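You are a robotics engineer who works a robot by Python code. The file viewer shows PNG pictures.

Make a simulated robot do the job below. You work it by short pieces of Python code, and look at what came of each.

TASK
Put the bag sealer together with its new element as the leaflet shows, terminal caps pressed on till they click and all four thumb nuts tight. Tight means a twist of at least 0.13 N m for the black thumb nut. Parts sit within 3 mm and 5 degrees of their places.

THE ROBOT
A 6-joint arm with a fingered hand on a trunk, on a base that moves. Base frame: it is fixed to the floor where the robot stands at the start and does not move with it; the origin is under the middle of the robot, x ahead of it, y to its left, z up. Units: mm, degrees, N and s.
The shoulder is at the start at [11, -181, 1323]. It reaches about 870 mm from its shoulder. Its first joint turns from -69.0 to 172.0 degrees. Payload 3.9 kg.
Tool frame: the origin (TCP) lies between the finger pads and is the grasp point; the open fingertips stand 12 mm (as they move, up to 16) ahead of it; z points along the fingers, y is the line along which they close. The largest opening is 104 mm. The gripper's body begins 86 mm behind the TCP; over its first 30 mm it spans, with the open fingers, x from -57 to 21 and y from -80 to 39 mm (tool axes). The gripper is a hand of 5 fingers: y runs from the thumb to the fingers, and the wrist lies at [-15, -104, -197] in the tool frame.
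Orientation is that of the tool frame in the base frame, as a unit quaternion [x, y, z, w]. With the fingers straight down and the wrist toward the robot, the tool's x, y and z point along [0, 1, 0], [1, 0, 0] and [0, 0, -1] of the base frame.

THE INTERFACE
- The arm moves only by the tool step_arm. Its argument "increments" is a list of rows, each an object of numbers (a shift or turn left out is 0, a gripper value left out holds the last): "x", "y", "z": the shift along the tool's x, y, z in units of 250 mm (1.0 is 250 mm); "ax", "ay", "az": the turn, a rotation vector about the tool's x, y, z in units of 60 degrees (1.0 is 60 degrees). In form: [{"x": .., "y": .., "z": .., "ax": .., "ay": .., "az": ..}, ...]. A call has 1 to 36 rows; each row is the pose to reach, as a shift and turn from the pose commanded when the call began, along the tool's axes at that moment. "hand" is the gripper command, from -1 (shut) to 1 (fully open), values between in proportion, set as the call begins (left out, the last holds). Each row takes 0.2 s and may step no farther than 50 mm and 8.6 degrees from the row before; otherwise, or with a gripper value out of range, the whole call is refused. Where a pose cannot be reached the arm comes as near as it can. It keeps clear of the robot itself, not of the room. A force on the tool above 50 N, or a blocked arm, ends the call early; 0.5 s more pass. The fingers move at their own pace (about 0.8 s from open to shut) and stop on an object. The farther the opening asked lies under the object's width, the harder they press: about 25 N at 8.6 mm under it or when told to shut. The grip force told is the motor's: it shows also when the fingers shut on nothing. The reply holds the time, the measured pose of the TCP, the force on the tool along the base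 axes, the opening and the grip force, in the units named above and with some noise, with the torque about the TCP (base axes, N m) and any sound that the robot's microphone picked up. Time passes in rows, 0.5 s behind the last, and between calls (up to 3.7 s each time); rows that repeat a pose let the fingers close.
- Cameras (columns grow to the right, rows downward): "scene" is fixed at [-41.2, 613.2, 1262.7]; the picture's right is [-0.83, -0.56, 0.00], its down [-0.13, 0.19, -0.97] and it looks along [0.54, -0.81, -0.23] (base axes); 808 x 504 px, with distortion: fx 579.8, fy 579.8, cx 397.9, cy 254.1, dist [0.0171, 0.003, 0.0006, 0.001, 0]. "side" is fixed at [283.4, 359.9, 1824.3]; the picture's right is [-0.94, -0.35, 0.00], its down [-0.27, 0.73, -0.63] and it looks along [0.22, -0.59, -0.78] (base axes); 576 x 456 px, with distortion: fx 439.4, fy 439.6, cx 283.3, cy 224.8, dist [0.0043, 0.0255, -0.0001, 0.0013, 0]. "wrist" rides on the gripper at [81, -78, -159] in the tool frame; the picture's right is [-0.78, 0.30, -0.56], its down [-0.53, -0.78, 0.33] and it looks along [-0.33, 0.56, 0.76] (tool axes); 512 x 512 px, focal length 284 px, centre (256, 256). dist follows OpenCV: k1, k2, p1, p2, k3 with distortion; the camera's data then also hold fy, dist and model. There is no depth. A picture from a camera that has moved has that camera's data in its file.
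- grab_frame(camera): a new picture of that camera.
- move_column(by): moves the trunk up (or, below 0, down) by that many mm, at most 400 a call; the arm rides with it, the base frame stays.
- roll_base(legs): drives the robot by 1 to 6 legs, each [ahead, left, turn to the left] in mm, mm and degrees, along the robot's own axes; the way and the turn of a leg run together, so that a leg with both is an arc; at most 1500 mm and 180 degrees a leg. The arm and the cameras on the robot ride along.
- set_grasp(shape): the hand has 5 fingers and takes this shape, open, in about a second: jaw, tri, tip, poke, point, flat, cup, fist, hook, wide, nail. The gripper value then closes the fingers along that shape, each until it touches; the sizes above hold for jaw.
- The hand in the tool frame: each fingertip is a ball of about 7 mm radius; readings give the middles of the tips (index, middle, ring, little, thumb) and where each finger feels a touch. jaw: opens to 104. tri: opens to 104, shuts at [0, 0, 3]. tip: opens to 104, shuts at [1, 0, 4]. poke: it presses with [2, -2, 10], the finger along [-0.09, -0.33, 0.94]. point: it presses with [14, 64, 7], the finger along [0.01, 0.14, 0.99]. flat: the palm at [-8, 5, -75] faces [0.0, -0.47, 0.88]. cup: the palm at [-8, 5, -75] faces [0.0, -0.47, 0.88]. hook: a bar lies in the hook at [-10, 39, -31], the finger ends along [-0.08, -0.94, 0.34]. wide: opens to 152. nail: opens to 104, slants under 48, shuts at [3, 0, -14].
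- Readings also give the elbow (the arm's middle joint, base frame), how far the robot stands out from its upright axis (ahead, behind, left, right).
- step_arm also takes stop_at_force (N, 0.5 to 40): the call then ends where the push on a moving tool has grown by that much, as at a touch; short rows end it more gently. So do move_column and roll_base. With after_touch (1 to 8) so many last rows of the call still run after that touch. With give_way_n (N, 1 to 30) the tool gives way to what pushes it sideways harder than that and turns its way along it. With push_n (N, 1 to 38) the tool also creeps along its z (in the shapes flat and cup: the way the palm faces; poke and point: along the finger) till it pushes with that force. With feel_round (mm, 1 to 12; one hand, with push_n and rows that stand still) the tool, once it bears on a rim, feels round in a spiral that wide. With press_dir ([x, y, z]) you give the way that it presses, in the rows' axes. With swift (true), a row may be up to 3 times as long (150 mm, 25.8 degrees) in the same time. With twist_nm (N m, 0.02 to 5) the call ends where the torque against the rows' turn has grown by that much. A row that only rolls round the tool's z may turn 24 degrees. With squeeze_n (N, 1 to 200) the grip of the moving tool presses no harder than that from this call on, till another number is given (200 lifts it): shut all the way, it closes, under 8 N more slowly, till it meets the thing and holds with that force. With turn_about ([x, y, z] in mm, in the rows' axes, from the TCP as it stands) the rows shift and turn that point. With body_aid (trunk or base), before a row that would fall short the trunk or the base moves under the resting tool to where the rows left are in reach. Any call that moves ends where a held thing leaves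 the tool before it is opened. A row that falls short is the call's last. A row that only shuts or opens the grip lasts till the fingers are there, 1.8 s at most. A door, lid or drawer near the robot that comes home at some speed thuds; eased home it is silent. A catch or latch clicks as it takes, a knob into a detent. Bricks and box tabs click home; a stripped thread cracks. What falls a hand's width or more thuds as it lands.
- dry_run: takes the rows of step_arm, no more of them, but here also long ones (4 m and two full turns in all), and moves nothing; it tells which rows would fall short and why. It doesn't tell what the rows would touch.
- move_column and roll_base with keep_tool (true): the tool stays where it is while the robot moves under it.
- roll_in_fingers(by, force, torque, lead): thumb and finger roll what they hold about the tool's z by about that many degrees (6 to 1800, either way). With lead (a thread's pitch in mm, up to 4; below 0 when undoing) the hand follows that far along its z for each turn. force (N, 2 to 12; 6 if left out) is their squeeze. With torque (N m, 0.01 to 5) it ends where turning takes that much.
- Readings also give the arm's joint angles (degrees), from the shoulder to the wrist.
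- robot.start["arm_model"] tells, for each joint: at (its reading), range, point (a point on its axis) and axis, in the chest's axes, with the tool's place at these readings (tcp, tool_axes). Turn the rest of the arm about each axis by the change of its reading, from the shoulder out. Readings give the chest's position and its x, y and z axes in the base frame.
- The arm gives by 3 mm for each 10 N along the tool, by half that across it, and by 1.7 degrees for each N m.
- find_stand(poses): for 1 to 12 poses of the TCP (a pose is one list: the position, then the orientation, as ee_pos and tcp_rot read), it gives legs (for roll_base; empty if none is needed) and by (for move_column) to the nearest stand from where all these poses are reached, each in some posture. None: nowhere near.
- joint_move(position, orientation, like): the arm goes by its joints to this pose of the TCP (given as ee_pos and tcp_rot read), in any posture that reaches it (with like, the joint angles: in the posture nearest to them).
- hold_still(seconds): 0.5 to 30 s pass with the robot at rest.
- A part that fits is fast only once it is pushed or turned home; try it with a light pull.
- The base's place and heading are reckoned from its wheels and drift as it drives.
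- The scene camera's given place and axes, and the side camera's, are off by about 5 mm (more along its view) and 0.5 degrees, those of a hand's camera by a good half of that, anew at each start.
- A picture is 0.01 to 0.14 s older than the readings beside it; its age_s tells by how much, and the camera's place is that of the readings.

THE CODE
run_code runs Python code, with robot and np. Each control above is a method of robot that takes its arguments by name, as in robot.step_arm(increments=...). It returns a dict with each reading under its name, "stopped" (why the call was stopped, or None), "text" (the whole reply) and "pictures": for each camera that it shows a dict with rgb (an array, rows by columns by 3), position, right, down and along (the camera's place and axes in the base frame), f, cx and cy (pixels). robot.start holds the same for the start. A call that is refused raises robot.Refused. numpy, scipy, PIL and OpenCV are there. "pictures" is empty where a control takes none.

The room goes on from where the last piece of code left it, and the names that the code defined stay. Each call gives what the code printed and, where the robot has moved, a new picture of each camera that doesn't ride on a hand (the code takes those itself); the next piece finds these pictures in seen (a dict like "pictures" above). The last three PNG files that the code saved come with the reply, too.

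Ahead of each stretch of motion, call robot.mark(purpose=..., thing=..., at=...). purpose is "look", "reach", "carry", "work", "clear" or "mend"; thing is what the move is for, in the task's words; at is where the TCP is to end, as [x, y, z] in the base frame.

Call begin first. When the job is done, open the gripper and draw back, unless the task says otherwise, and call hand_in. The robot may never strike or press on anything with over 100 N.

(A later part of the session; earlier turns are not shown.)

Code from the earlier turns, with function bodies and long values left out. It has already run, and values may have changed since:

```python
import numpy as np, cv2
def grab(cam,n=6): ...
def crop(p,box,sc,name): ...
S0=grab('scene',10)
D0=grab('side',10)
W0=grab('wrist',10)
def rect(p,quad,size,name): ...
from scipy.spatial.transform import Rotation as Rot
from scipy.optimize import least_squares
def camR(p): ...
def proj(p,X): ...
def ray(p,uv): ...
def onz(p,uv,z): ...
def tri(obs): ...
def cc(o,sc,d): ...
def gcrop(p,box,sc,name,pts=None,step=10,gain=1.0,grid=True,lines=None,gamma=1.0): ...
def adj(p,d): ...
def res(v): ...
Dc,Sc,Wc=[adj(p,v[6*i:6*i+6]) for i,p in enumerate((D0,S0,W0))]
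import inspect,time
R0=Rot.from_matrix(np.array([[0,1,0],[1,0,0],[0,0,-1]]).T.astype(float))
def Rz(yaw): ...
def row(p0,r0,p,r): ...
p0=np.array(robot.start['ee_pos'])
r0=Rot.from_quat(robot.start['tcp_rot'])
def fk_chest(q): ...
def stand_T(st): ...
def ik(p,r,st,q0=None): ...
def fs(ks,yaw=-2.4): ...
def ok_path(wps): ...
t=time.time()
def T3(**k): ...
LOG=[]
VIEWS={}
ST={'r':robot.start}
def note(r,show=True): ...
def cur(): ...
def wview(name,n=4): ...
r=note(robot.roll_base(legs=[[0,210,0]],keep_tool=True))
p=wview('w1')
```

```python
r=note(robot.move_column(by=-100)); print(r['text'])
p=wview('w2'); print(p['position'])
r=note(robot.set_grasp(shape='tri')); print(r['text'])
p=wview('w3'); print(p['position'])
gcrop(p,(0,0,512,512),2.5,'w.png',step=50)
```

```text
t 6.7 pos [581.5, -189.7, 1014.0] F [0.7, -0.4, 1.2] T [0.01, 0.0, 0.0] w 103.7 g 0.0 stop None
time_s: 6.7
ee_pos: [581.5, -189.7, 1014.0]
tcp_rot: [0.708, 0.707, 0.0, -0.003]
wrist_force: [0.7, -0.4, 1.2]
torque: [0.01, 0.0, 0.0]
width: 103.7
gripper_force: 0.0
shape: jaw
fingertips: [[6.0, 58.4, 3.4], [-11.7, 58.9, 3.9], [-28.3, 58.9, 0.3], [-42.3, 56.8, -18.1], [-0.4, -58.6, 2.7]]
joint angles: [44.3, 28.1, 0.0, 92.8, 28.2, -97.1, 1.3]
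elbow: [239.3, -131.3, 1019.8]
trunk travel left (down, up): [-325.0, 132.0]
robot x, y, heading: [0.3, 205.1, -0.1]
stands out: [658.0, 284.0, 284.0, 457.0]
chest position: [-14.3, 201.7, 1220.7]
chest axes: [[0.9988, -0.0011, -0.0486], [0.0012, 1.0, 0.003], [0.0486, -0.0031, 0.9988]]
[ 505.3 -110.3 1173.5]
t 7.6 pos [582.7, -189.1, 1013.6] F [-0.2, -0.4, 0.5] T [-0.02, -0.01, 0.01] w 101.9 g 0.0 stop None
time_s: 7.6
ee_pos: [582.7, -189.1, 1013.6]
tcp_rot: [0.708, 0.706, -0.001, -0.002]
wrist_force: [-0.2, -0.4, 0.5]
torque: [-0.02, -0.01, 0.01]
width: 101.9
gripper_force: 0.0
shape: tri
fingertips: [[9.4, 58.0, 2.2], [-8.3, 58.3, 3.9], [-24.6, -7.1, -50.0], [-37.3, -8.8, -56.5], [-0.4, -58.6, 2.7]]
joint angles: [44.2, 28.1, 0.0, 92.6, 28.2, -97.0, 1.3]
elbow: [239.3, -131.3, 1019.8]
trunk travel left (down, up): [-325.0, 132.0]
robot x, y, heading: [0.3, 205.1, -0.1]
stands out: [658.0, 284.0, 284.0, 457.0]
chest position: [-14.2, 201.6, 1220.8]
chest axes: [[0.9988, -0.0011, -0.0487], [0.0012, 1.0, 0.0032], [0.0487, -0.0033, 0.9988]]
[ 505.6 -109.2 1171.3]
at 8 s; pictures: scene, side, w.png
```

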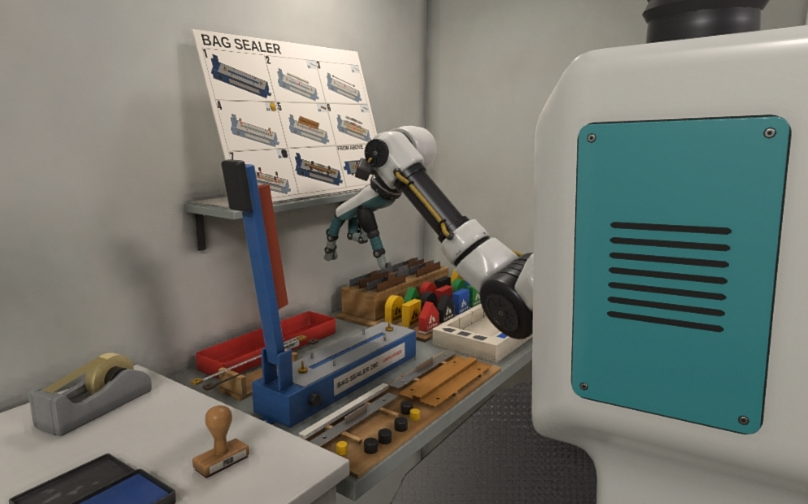

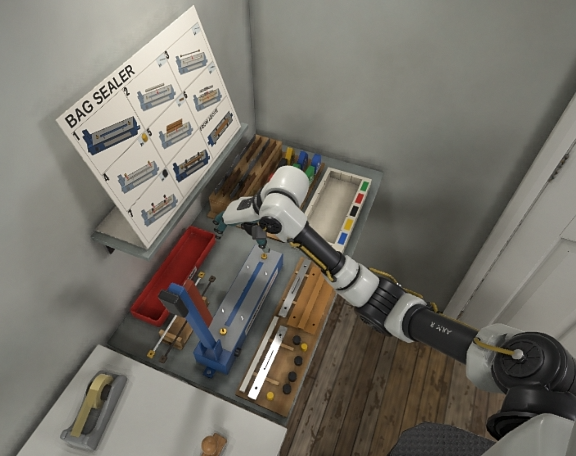

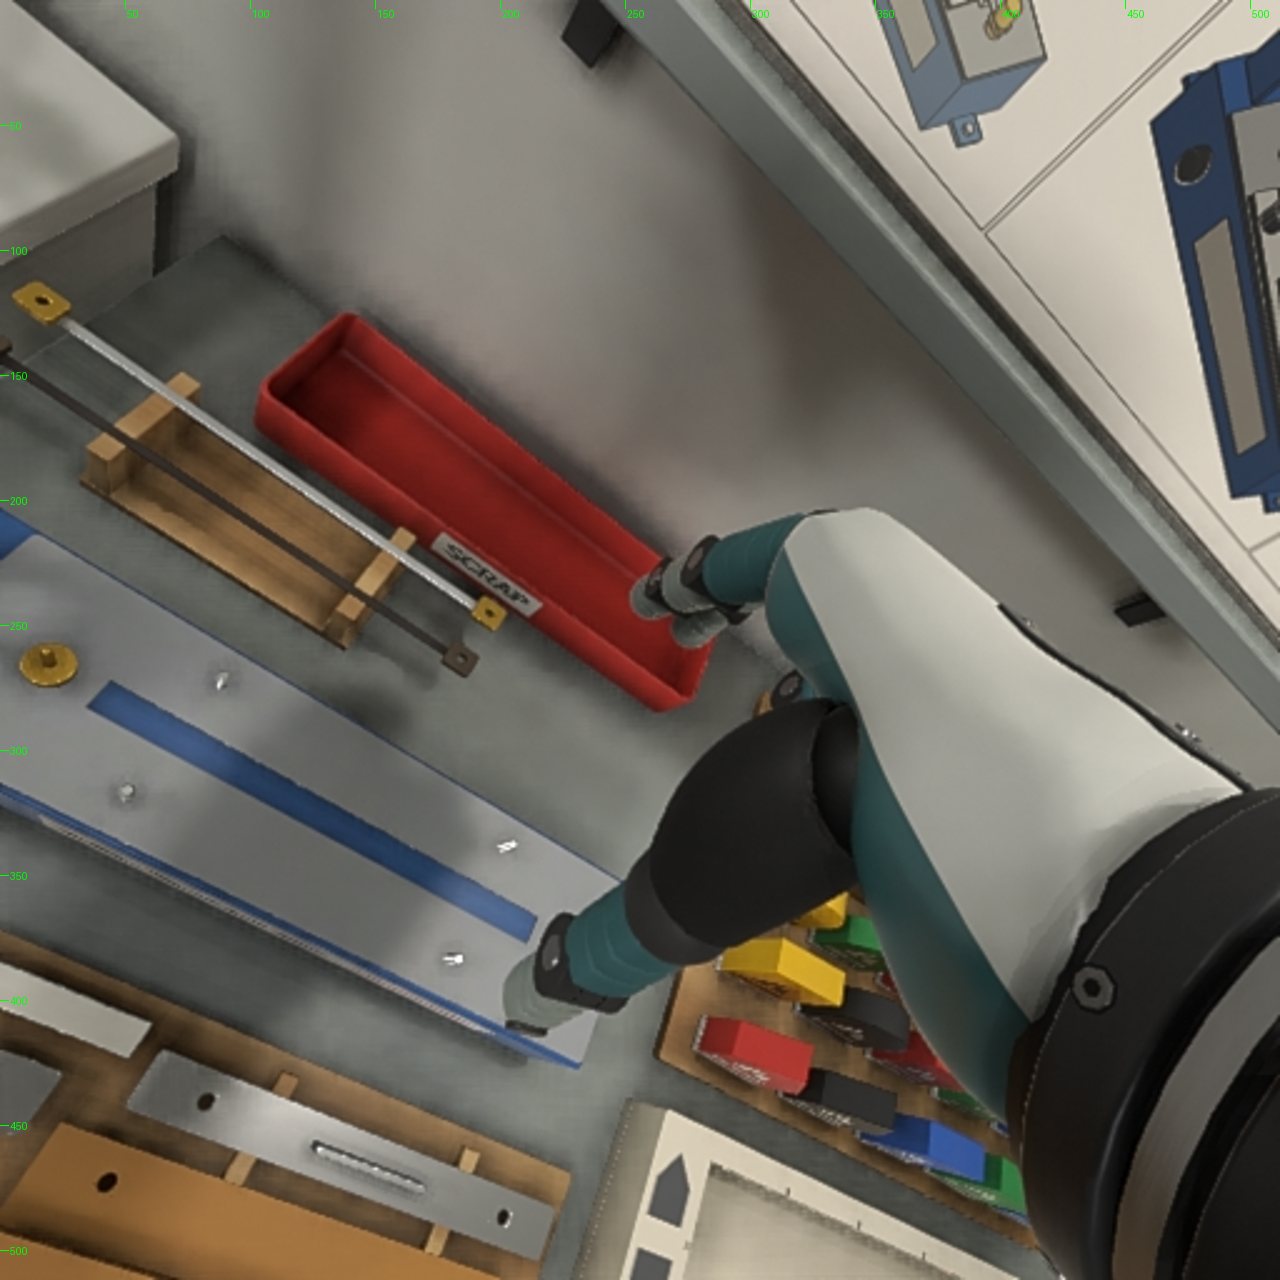

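```python
KT='fingertips at the last pose, as now bent (base frame)'
rng=np.random.default_rng(0)
def get_cmd(n=10,show=True):
    tips=np.array(ST['r']['fingertips']); obs=[]
    for i in range(n):
        d=rng.uniform(-1,1,3)*np.array([300,300,150]); 
        r=robot.dry_run(increments=[dict(x=d[0]/250,y=d[1]/250,z=d[2]/250)])
        obs.append((d,np.array(r[KT])))
    A=np.concatenate([tips+d for d,o in obs]);B=np.concatenate([o for d,o in obs])
    R,rs=Rot.align_vectors(B-B.mean(0),A-A.mean(0)); p=B.mean(0)-R.apply(A.mean(0))
    if show: print('cmd',p,'rot err',np.degrees((R*R0.inv()).as_rotvec()),'rms',np.std(R.apply(A)+p-B))
    return p,R
t=time.time();c=get_cmd();c=get_cmd();print(time.time()-t)
def fk_read(r):
    a,b,pts,ax=fk_chest(r['joint angles']); C=np.array(r['chest axes']).T
    return C@a+np.array(r['chest position']), Rot.from_matrix(C@b)
CAM_T=np.array([81,-78,-159.])
for k,v in VIEWS.items():
    r=v['read']; f=fk_read(r); Rr=Rot.from_quat(r['tcp_rot'])
    print(k,r['ee_pos'],f[0],np.degrees((Rr*R0.inv()).as_rotvec()),np.degrees((f[1]*R0.inv()).as_rotvec()),Rr.inv().apply(v['position']-r['ee_pos']), np.degrees((Rr.inv()*Rot.from_matrix(camR(v))).as_rotvec()))
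```

```text
cmd [ 581.49 -189.07 1013.58] rot err [ 0.07  0.08 -0.1 ] rms 0.542990073450938
cmd [ 581.37 -189.11 1013.52] rot err [ 0.01  0.07 -0.11] rms 0.5012379302551186
5.10164999961853
w0 [582.3, -185.1, 1113.5] [ 580.19 -182.1  1114.67] [0.16 0.16 0.  ] [-0.04 -0.04 -0.03] [  81.54  -78.94 -156.75] [-38.8   38.43 143.57]
w1 [582.7, -189.8, 1110.6] [ 580.57 -189.06 1113.41] [ 0.16  0.16 -0.08] [ 0.02  0.11 -0.07] [  79.84  -78.57 -160.45] [-38.72  38.49 143.63]
w2 [581.5, -189.7, 1014.0] [ 581.15 -187.56 1016.55] [ 0.24  0.24 -0.08] [ 0.04  0.03 -0.06] [  79.97  -76.99 -158.84] [-38.75  38.53 143.7 ]
w3 [582.7, -189.1, 1013.6] [ 581.14 -188.03 1014.61] [ 0.08  0.24 -0.16] [ 0.11  0.21 -0.13] [  79.9   -77.99 -157.26] [-38.38  38.59 143.54]
at 8 s; pictures: scene, side
```

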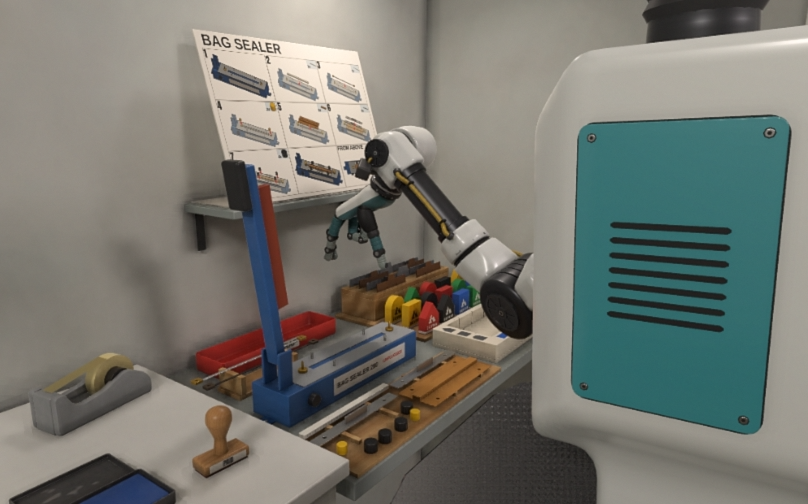

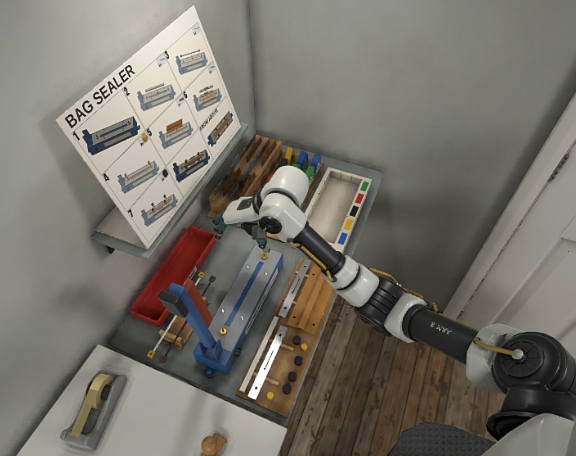

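```python
from scipy.spatial.transform import Slerp
CMD={'p':np.array([581.43,-189.09,1013.55]),'r':Rot.from_rotvec(np.radians([0.04,0.075,-0.105]))*R0}
def sync(): CMD['p'],CMD['r']=get_cmd()
def hand_of(w): return float(np.clip(2*w/104-1,-1,1))
def path(wps,v=32,va=6.5,blend=25,ease=2.0):
    """wps: list of (p,r); returns poses per row on a path with rounded corners, eased at both ends"""
    P=[CMD['p']]+[np.array(p,float) for p,r in wps]; Rs=[CMD['r']]+[r for p,r in wps]
    L=[max(np.linalg.norm(P[i+1]-P[i]),np.degrees((Rs[i].inv()*Rs[i+1]).magnitude())*v/va,1e-3) for i in range(len(wps))]
    S=np.r_[0,np.cumsum(L)]; P=np.array(P); sl=Slerp(S,Rot.concatenate(Rs))
    def at(s):
        h=min(blend,s,S[-1]-s); ss=np.clip(s+np.linspace(-h,h,21),0,S[-1])
        return np.array([np.interp(ss,S,P[:,k]).mean() for k in range(3)]), sl(ss).mean()
    n=max(1,int(np.ceil(S[-1]/v+ (ease if S[-1]>v*0.6 else 0))))
    w=np.minimum(np.minimum(np.arange(n)+1,np.arange(n)[::-1]+0.6)/(ease+0.6),1.0); ss=np.cumsum(w)/w.sum()*S[-1]
    while S[-1]*w.max()/w.sum()>v*1.15:
        n+=1; w=np.minimum(np.minimum(np.arange(n)+1,np.arange(n)[::-1]+0.6)/(ease+0.6),1.0); ss=np.cumsum(w)/w.sum()*S[-1]
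    ss[-1]=S[-1]
    return [at(min(s,S[-1])) for s in ss]
def rows_of(poses): return [row(CMD['p'],CMD['r'],p,r) for p,r in poses]
def ik_now(p,r,q0=None):
    rd=ST['r']; C=np.array(rd['chest axes']).T; tb=np.array(rd['chest position'])
    pc=C.T@(np.array(p,float)-tb); Rc=C.T@r.as_matrix()
    q0=np.array(rd['joint angles'] if q0 is None else q0,float); idx=[0,1,3,4,5,6]
    def f(v):
        q=q0.copy();q[idx]=v; a,b,_,_=fk_chest(q)
        return np.r_[a-pc,200*Rot.from_matrix(Rc.T@b).as_rotvec()]
    s=least_squares(f,q0[idx],method='lm'); q=q0.copy();q[idx]=s.x
    _,_,pts,ax=fk_chest(q)
    return q,np.linalg.norm(s.fun),pts@C.T+tb,ax@C.T
# obstacles as point clouds
lev=[]
for z in np.arange(850,1200,6.):
    yb=12+max(0,z-900)*0.148
    for x in ((557,579,601) if z<910 else (566,579,592)):
        for y in (yb,yb+20): lev.append((x,y,z))
    if 974<z<1165:
        for x in (572,586): lev.append((x,(z-976)*0.144-1,z))
    if z>1120:
        for x in (561,599): lev.append((x,yb+35,z))
lev=np.array(lev)
shelf=np.array([(x-(-(y+23))*0.03,y,z) for y in np.arange(-480,-20,8.) for x,z in ((708,1085),(708,1103),(730,1085),(760,1085),(725,1140))])
def seg_d(pts,a,b):
    t=np.clip((pts-a)@(b-a)/max((b-a)@(b-a),1e-9),0,1); return np.linalg.norm(pts-(a+t[:,None]*(b-a)),axis=1).min()
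def clear(p,r,q0=None):
    q,e,pt,ax=ik_now(p,r,q0); p=np.array(p,float)
    caps=dict(fore=(pt[4],pt[4]+ax[4]*205,42),hous=(pt[5]+ax[5]*20,pt[5]-ax[5]*70,45),elb=(pt[3]-ax[3]*20,pt[3]+ax[3]*40,60),
      cam=(p+r.apply(CAM_T),p+r.apply(CAM_T+[8,-14,-20]),24),hand=(pt[5],p+r.apply([-17,-10,-85]),42),kn=(p+r.apply([8,35,-70]),p+r.apply([-42,35,-70]),18),fing=(p+r.apply([8,35,-70]),p+r.apply([8,20,-10]),14))
    out={}
    for nm,ob in (('lever',lev),('shelf',shelf)):
        d={k:seg_d(ob,a,b)-rr for k,(a,b,rr) in caps.items()}; k=min(d,key=d.get); out[nm]=(k,round(d[k]))
    return q,e,out,pt
def check(poses,show=True):
    q=None;worst={}
    for p,r in poses:
        q,e,o,pt=clear(p,r,q)
        for k in o:
            if k not in worst or o[k][1]<worst[k][1]: worst[k]=o[k]
    tx=robot.dry_run(increments=rows_of(poses))['text'].split('\n')[0]
    if show: print(len(poses),'rows',worst,'q',q.round(0),'elbow',pt[3].round(0),tx[:220])
    return worst,tx
def run(poses,w=None,show=True,**kw):
    if w is not None: kw['hand']=hand_of(w)
    r=robot.step_arm(increments=rows_of(poses),**kw); note(r,show)
    if r['stopped'] or any(k in kw for k in ('push_n','give_way_n','stop_at_force','feel_round','twist_nm')): sync()
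    else: CMD['p'],CMD['r']=np.array(poses[-1][0],float),poses[-1][1]
    LOG[-1]['cmd']=(CMD['p'].copy(),CMD['r'])
    return r
def go(wps,w=None,minclear=8,pk={},**kw):
    ps=path(wps,**pk); worst,tx=check(ps)
    assert 'every row' in tx and min(v[1] for v in worst.values())>=minclear
    return run(ps,w,**kw)
_wv=wview
def wview(name,n=4):
    p=_wv(name,n); p['cmd']=(CMD['p'].copy(),CMD['r']); return p
VIEWS['w3']['cmd']=VIEWS['w2']['cmd']=(CMD['p'].copy(),CMD['r'])
robot.mark(purpose='reach',thing='insulating strip',at=[482,-30,815])
r=go([((486,-50,905),Rz(-2.0)),((482,-30,858),Rz(-2.0))],w=19)
print(r['fingertips'],r['joint angles'])
p=wview('w4'); gcrop(p,(0,0,512,512),2.5,'w.png',step=50)
```

```text
10 rows {'lever': ('kn', 41), 'shelf': ('kn', 74)} q [ 14.   0.   0. 115.  -1. -89.   2.] elbow [115.  20. 900.] every row is in reach
t 10.7 pos [482.3, -28.4, 858.1] F [0.4, 0.0, -0.3] T [0.02, 0.02, 0.0] w 18.6 g 0.0 stop None
    joints allow a turn about the tool's z of: [20.0, -90.0]
[[9.4, 16.9, 4.5], [-9.6, 16.0, 4.4], [-24.6, -7.1, -55.5], [-35.8, -7.9, -61.4], [-0.1, -17.6, 3.9]] [13.8, 0.2, 0.0, 115.2, -1.0, -89.2, 1.6]
at 11 s; pictures: scene, side, w.png
```

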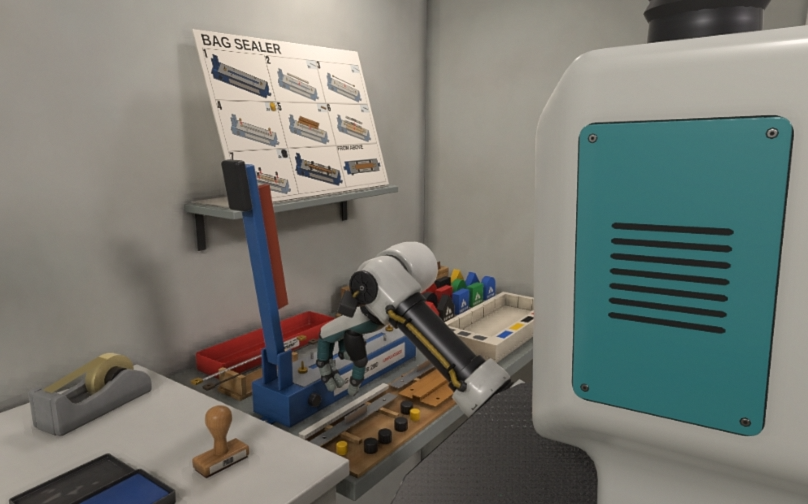

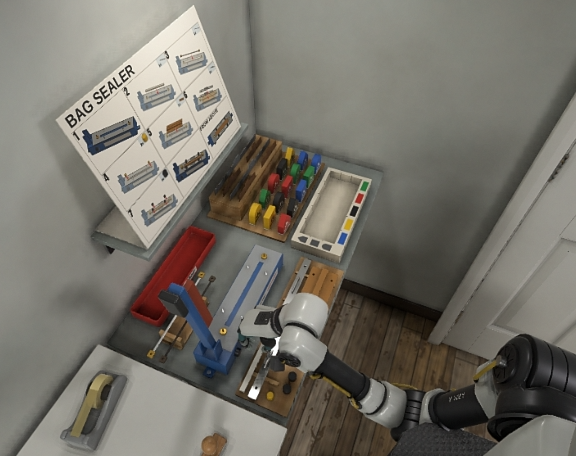

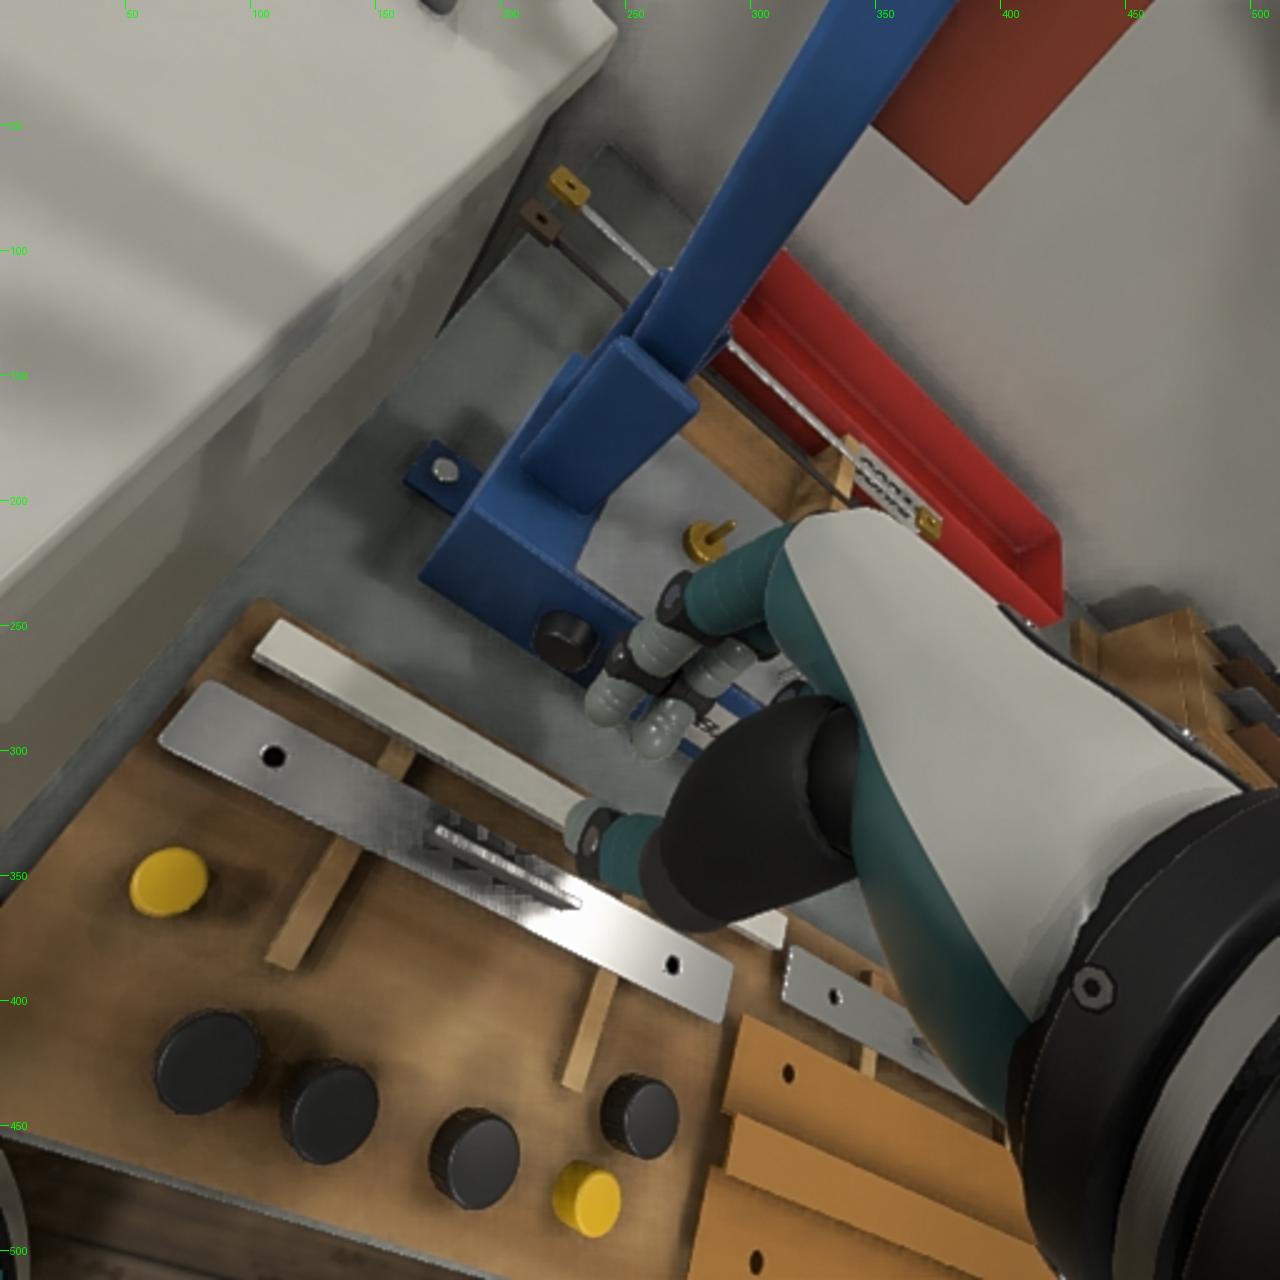

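```python
gcrop(VIEWS['w4'],(40,220,200,380),8,'a.png',gamma=0.8)
gcrop(VIEWS['w4'],(200,200,380,400),7,'b.png',gamma=0.8)
gcrop(VIEWS['w4'],(40,370,350,512),5,'w.png',gamma=0.7)
```

```text
at 11 s; pictures: a.png, b.png, w.png
```

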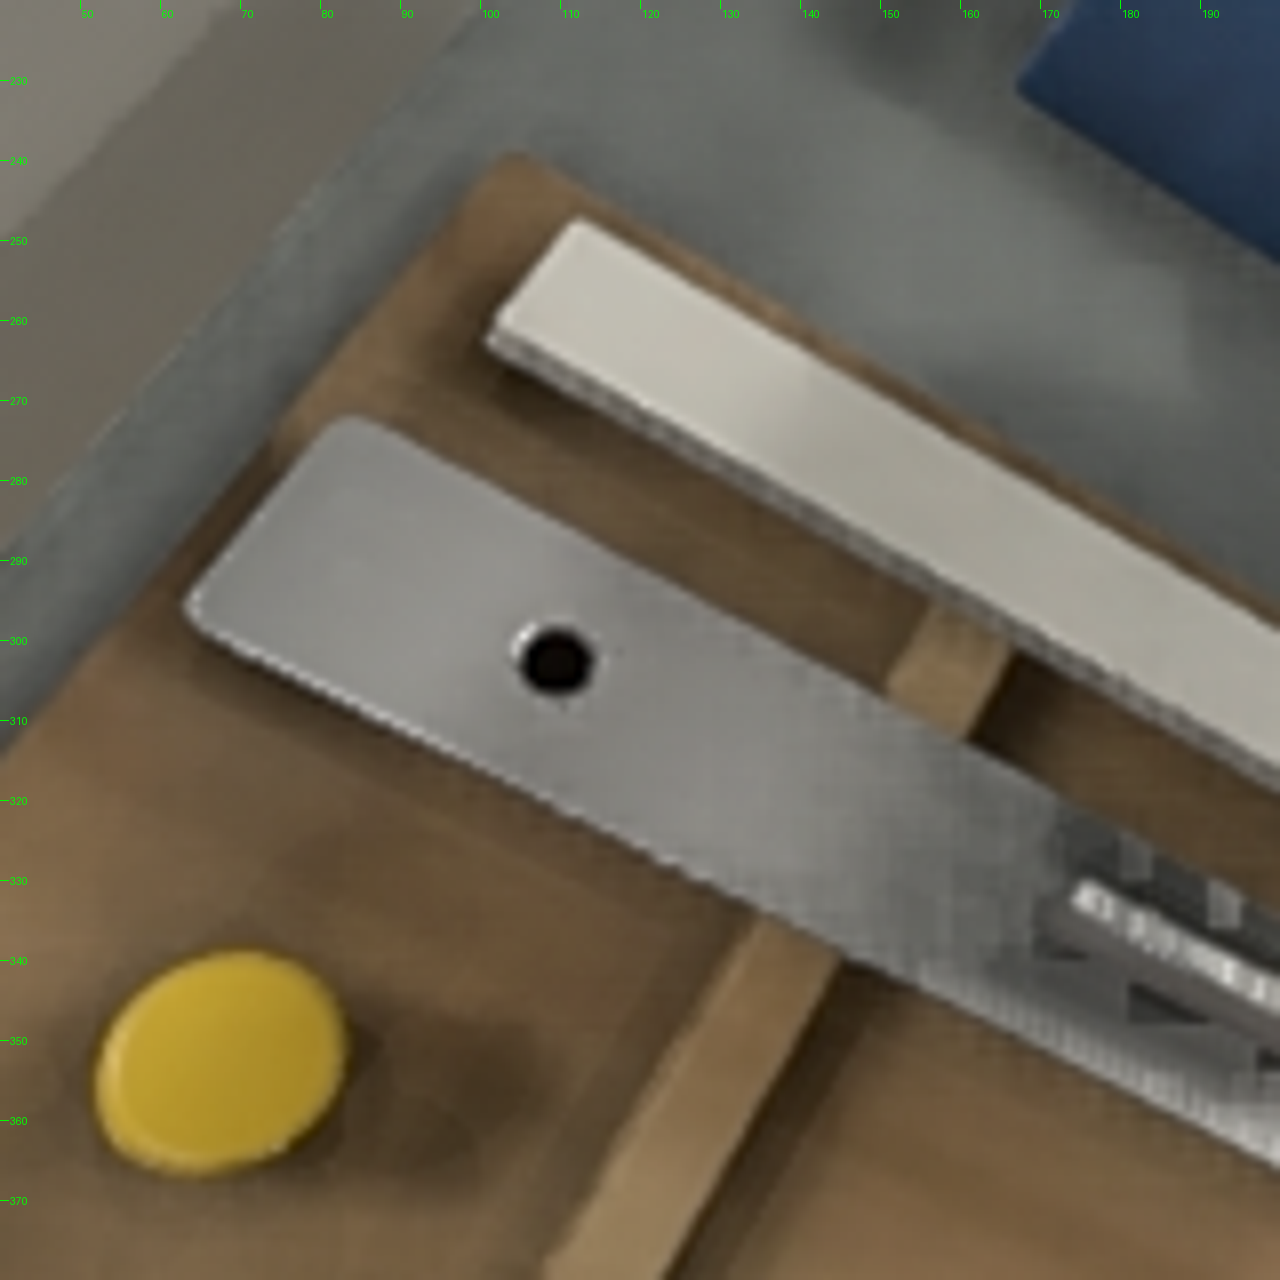

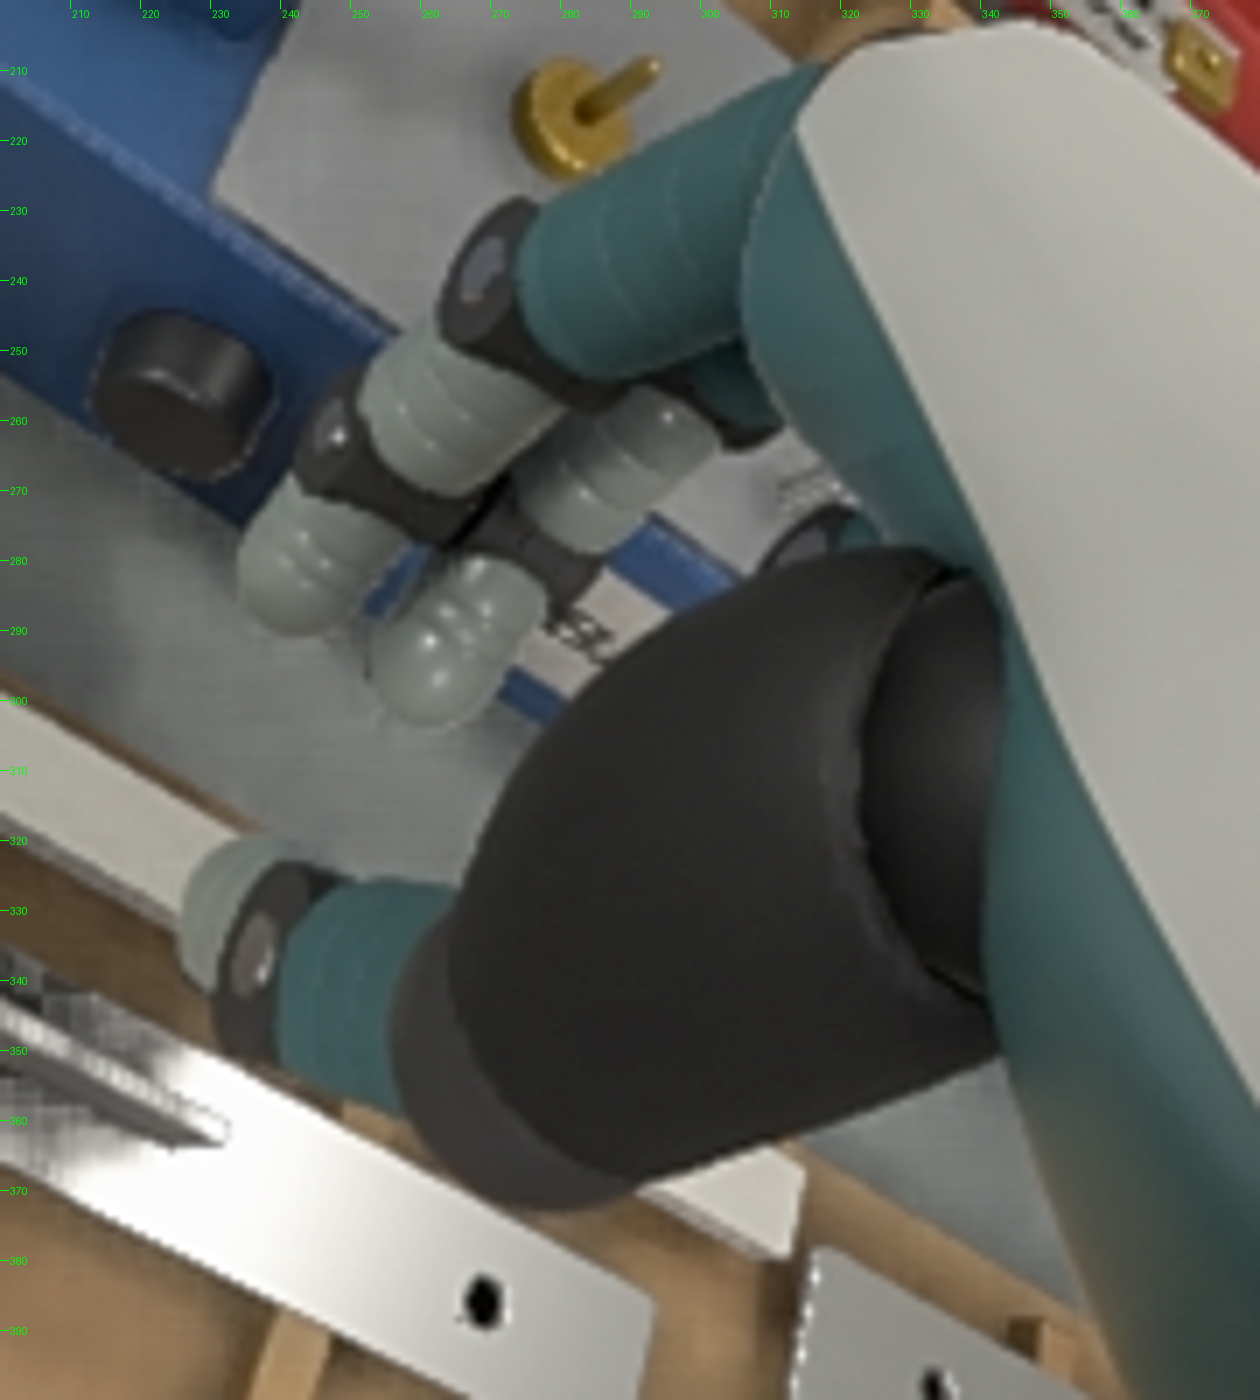

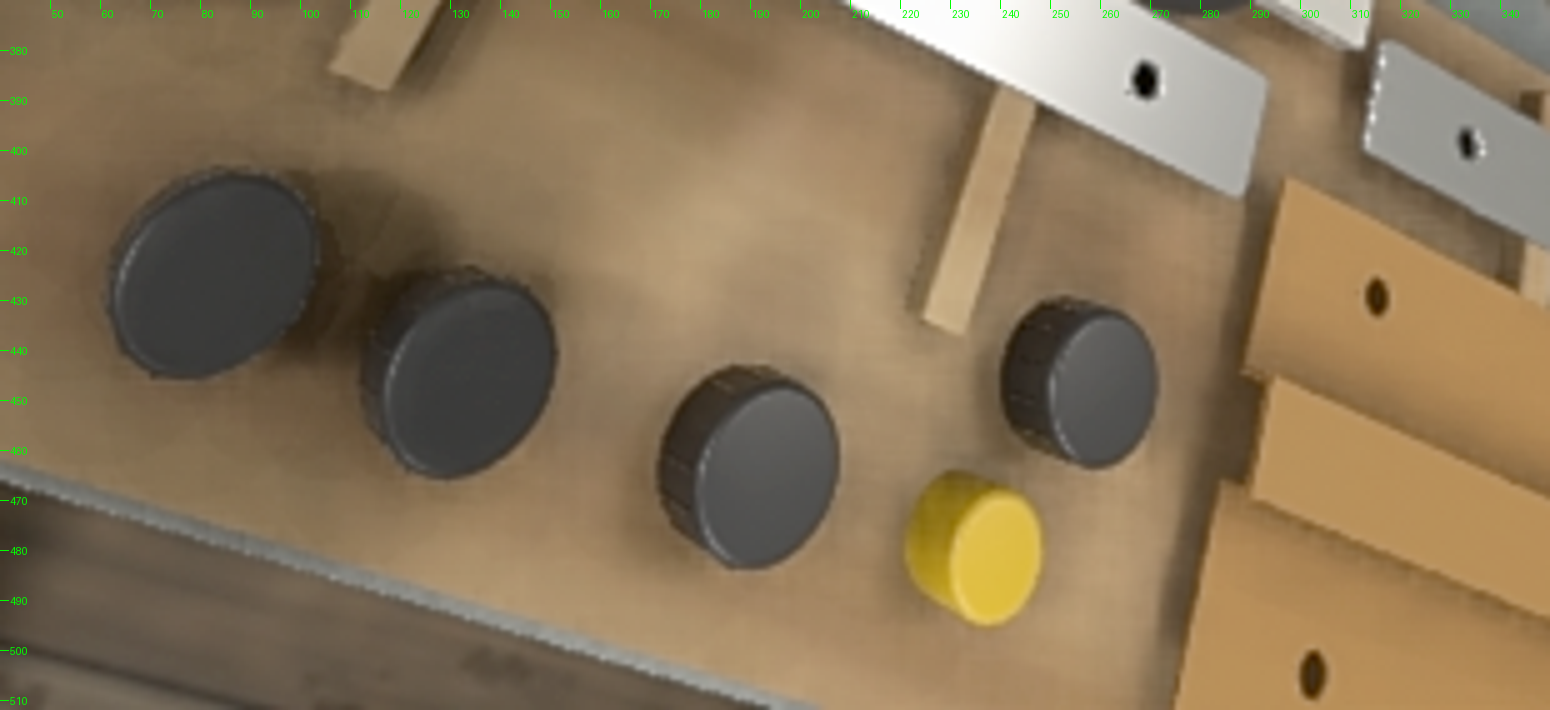

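```python
gcrop(VIEWS['w3'],(0,230,130,350),10,'a.png',gamma=0.8)
gcrop(VIEWS['w2'],(150,220,310,430),7,'b.png',gamma=0.8)
gcrop(VIEWS['w3'],(0,370,240,512),6,'w.png',gamma=0.8)
```

```text
at 11 s; pictures: a.png, b.png, w.png
```

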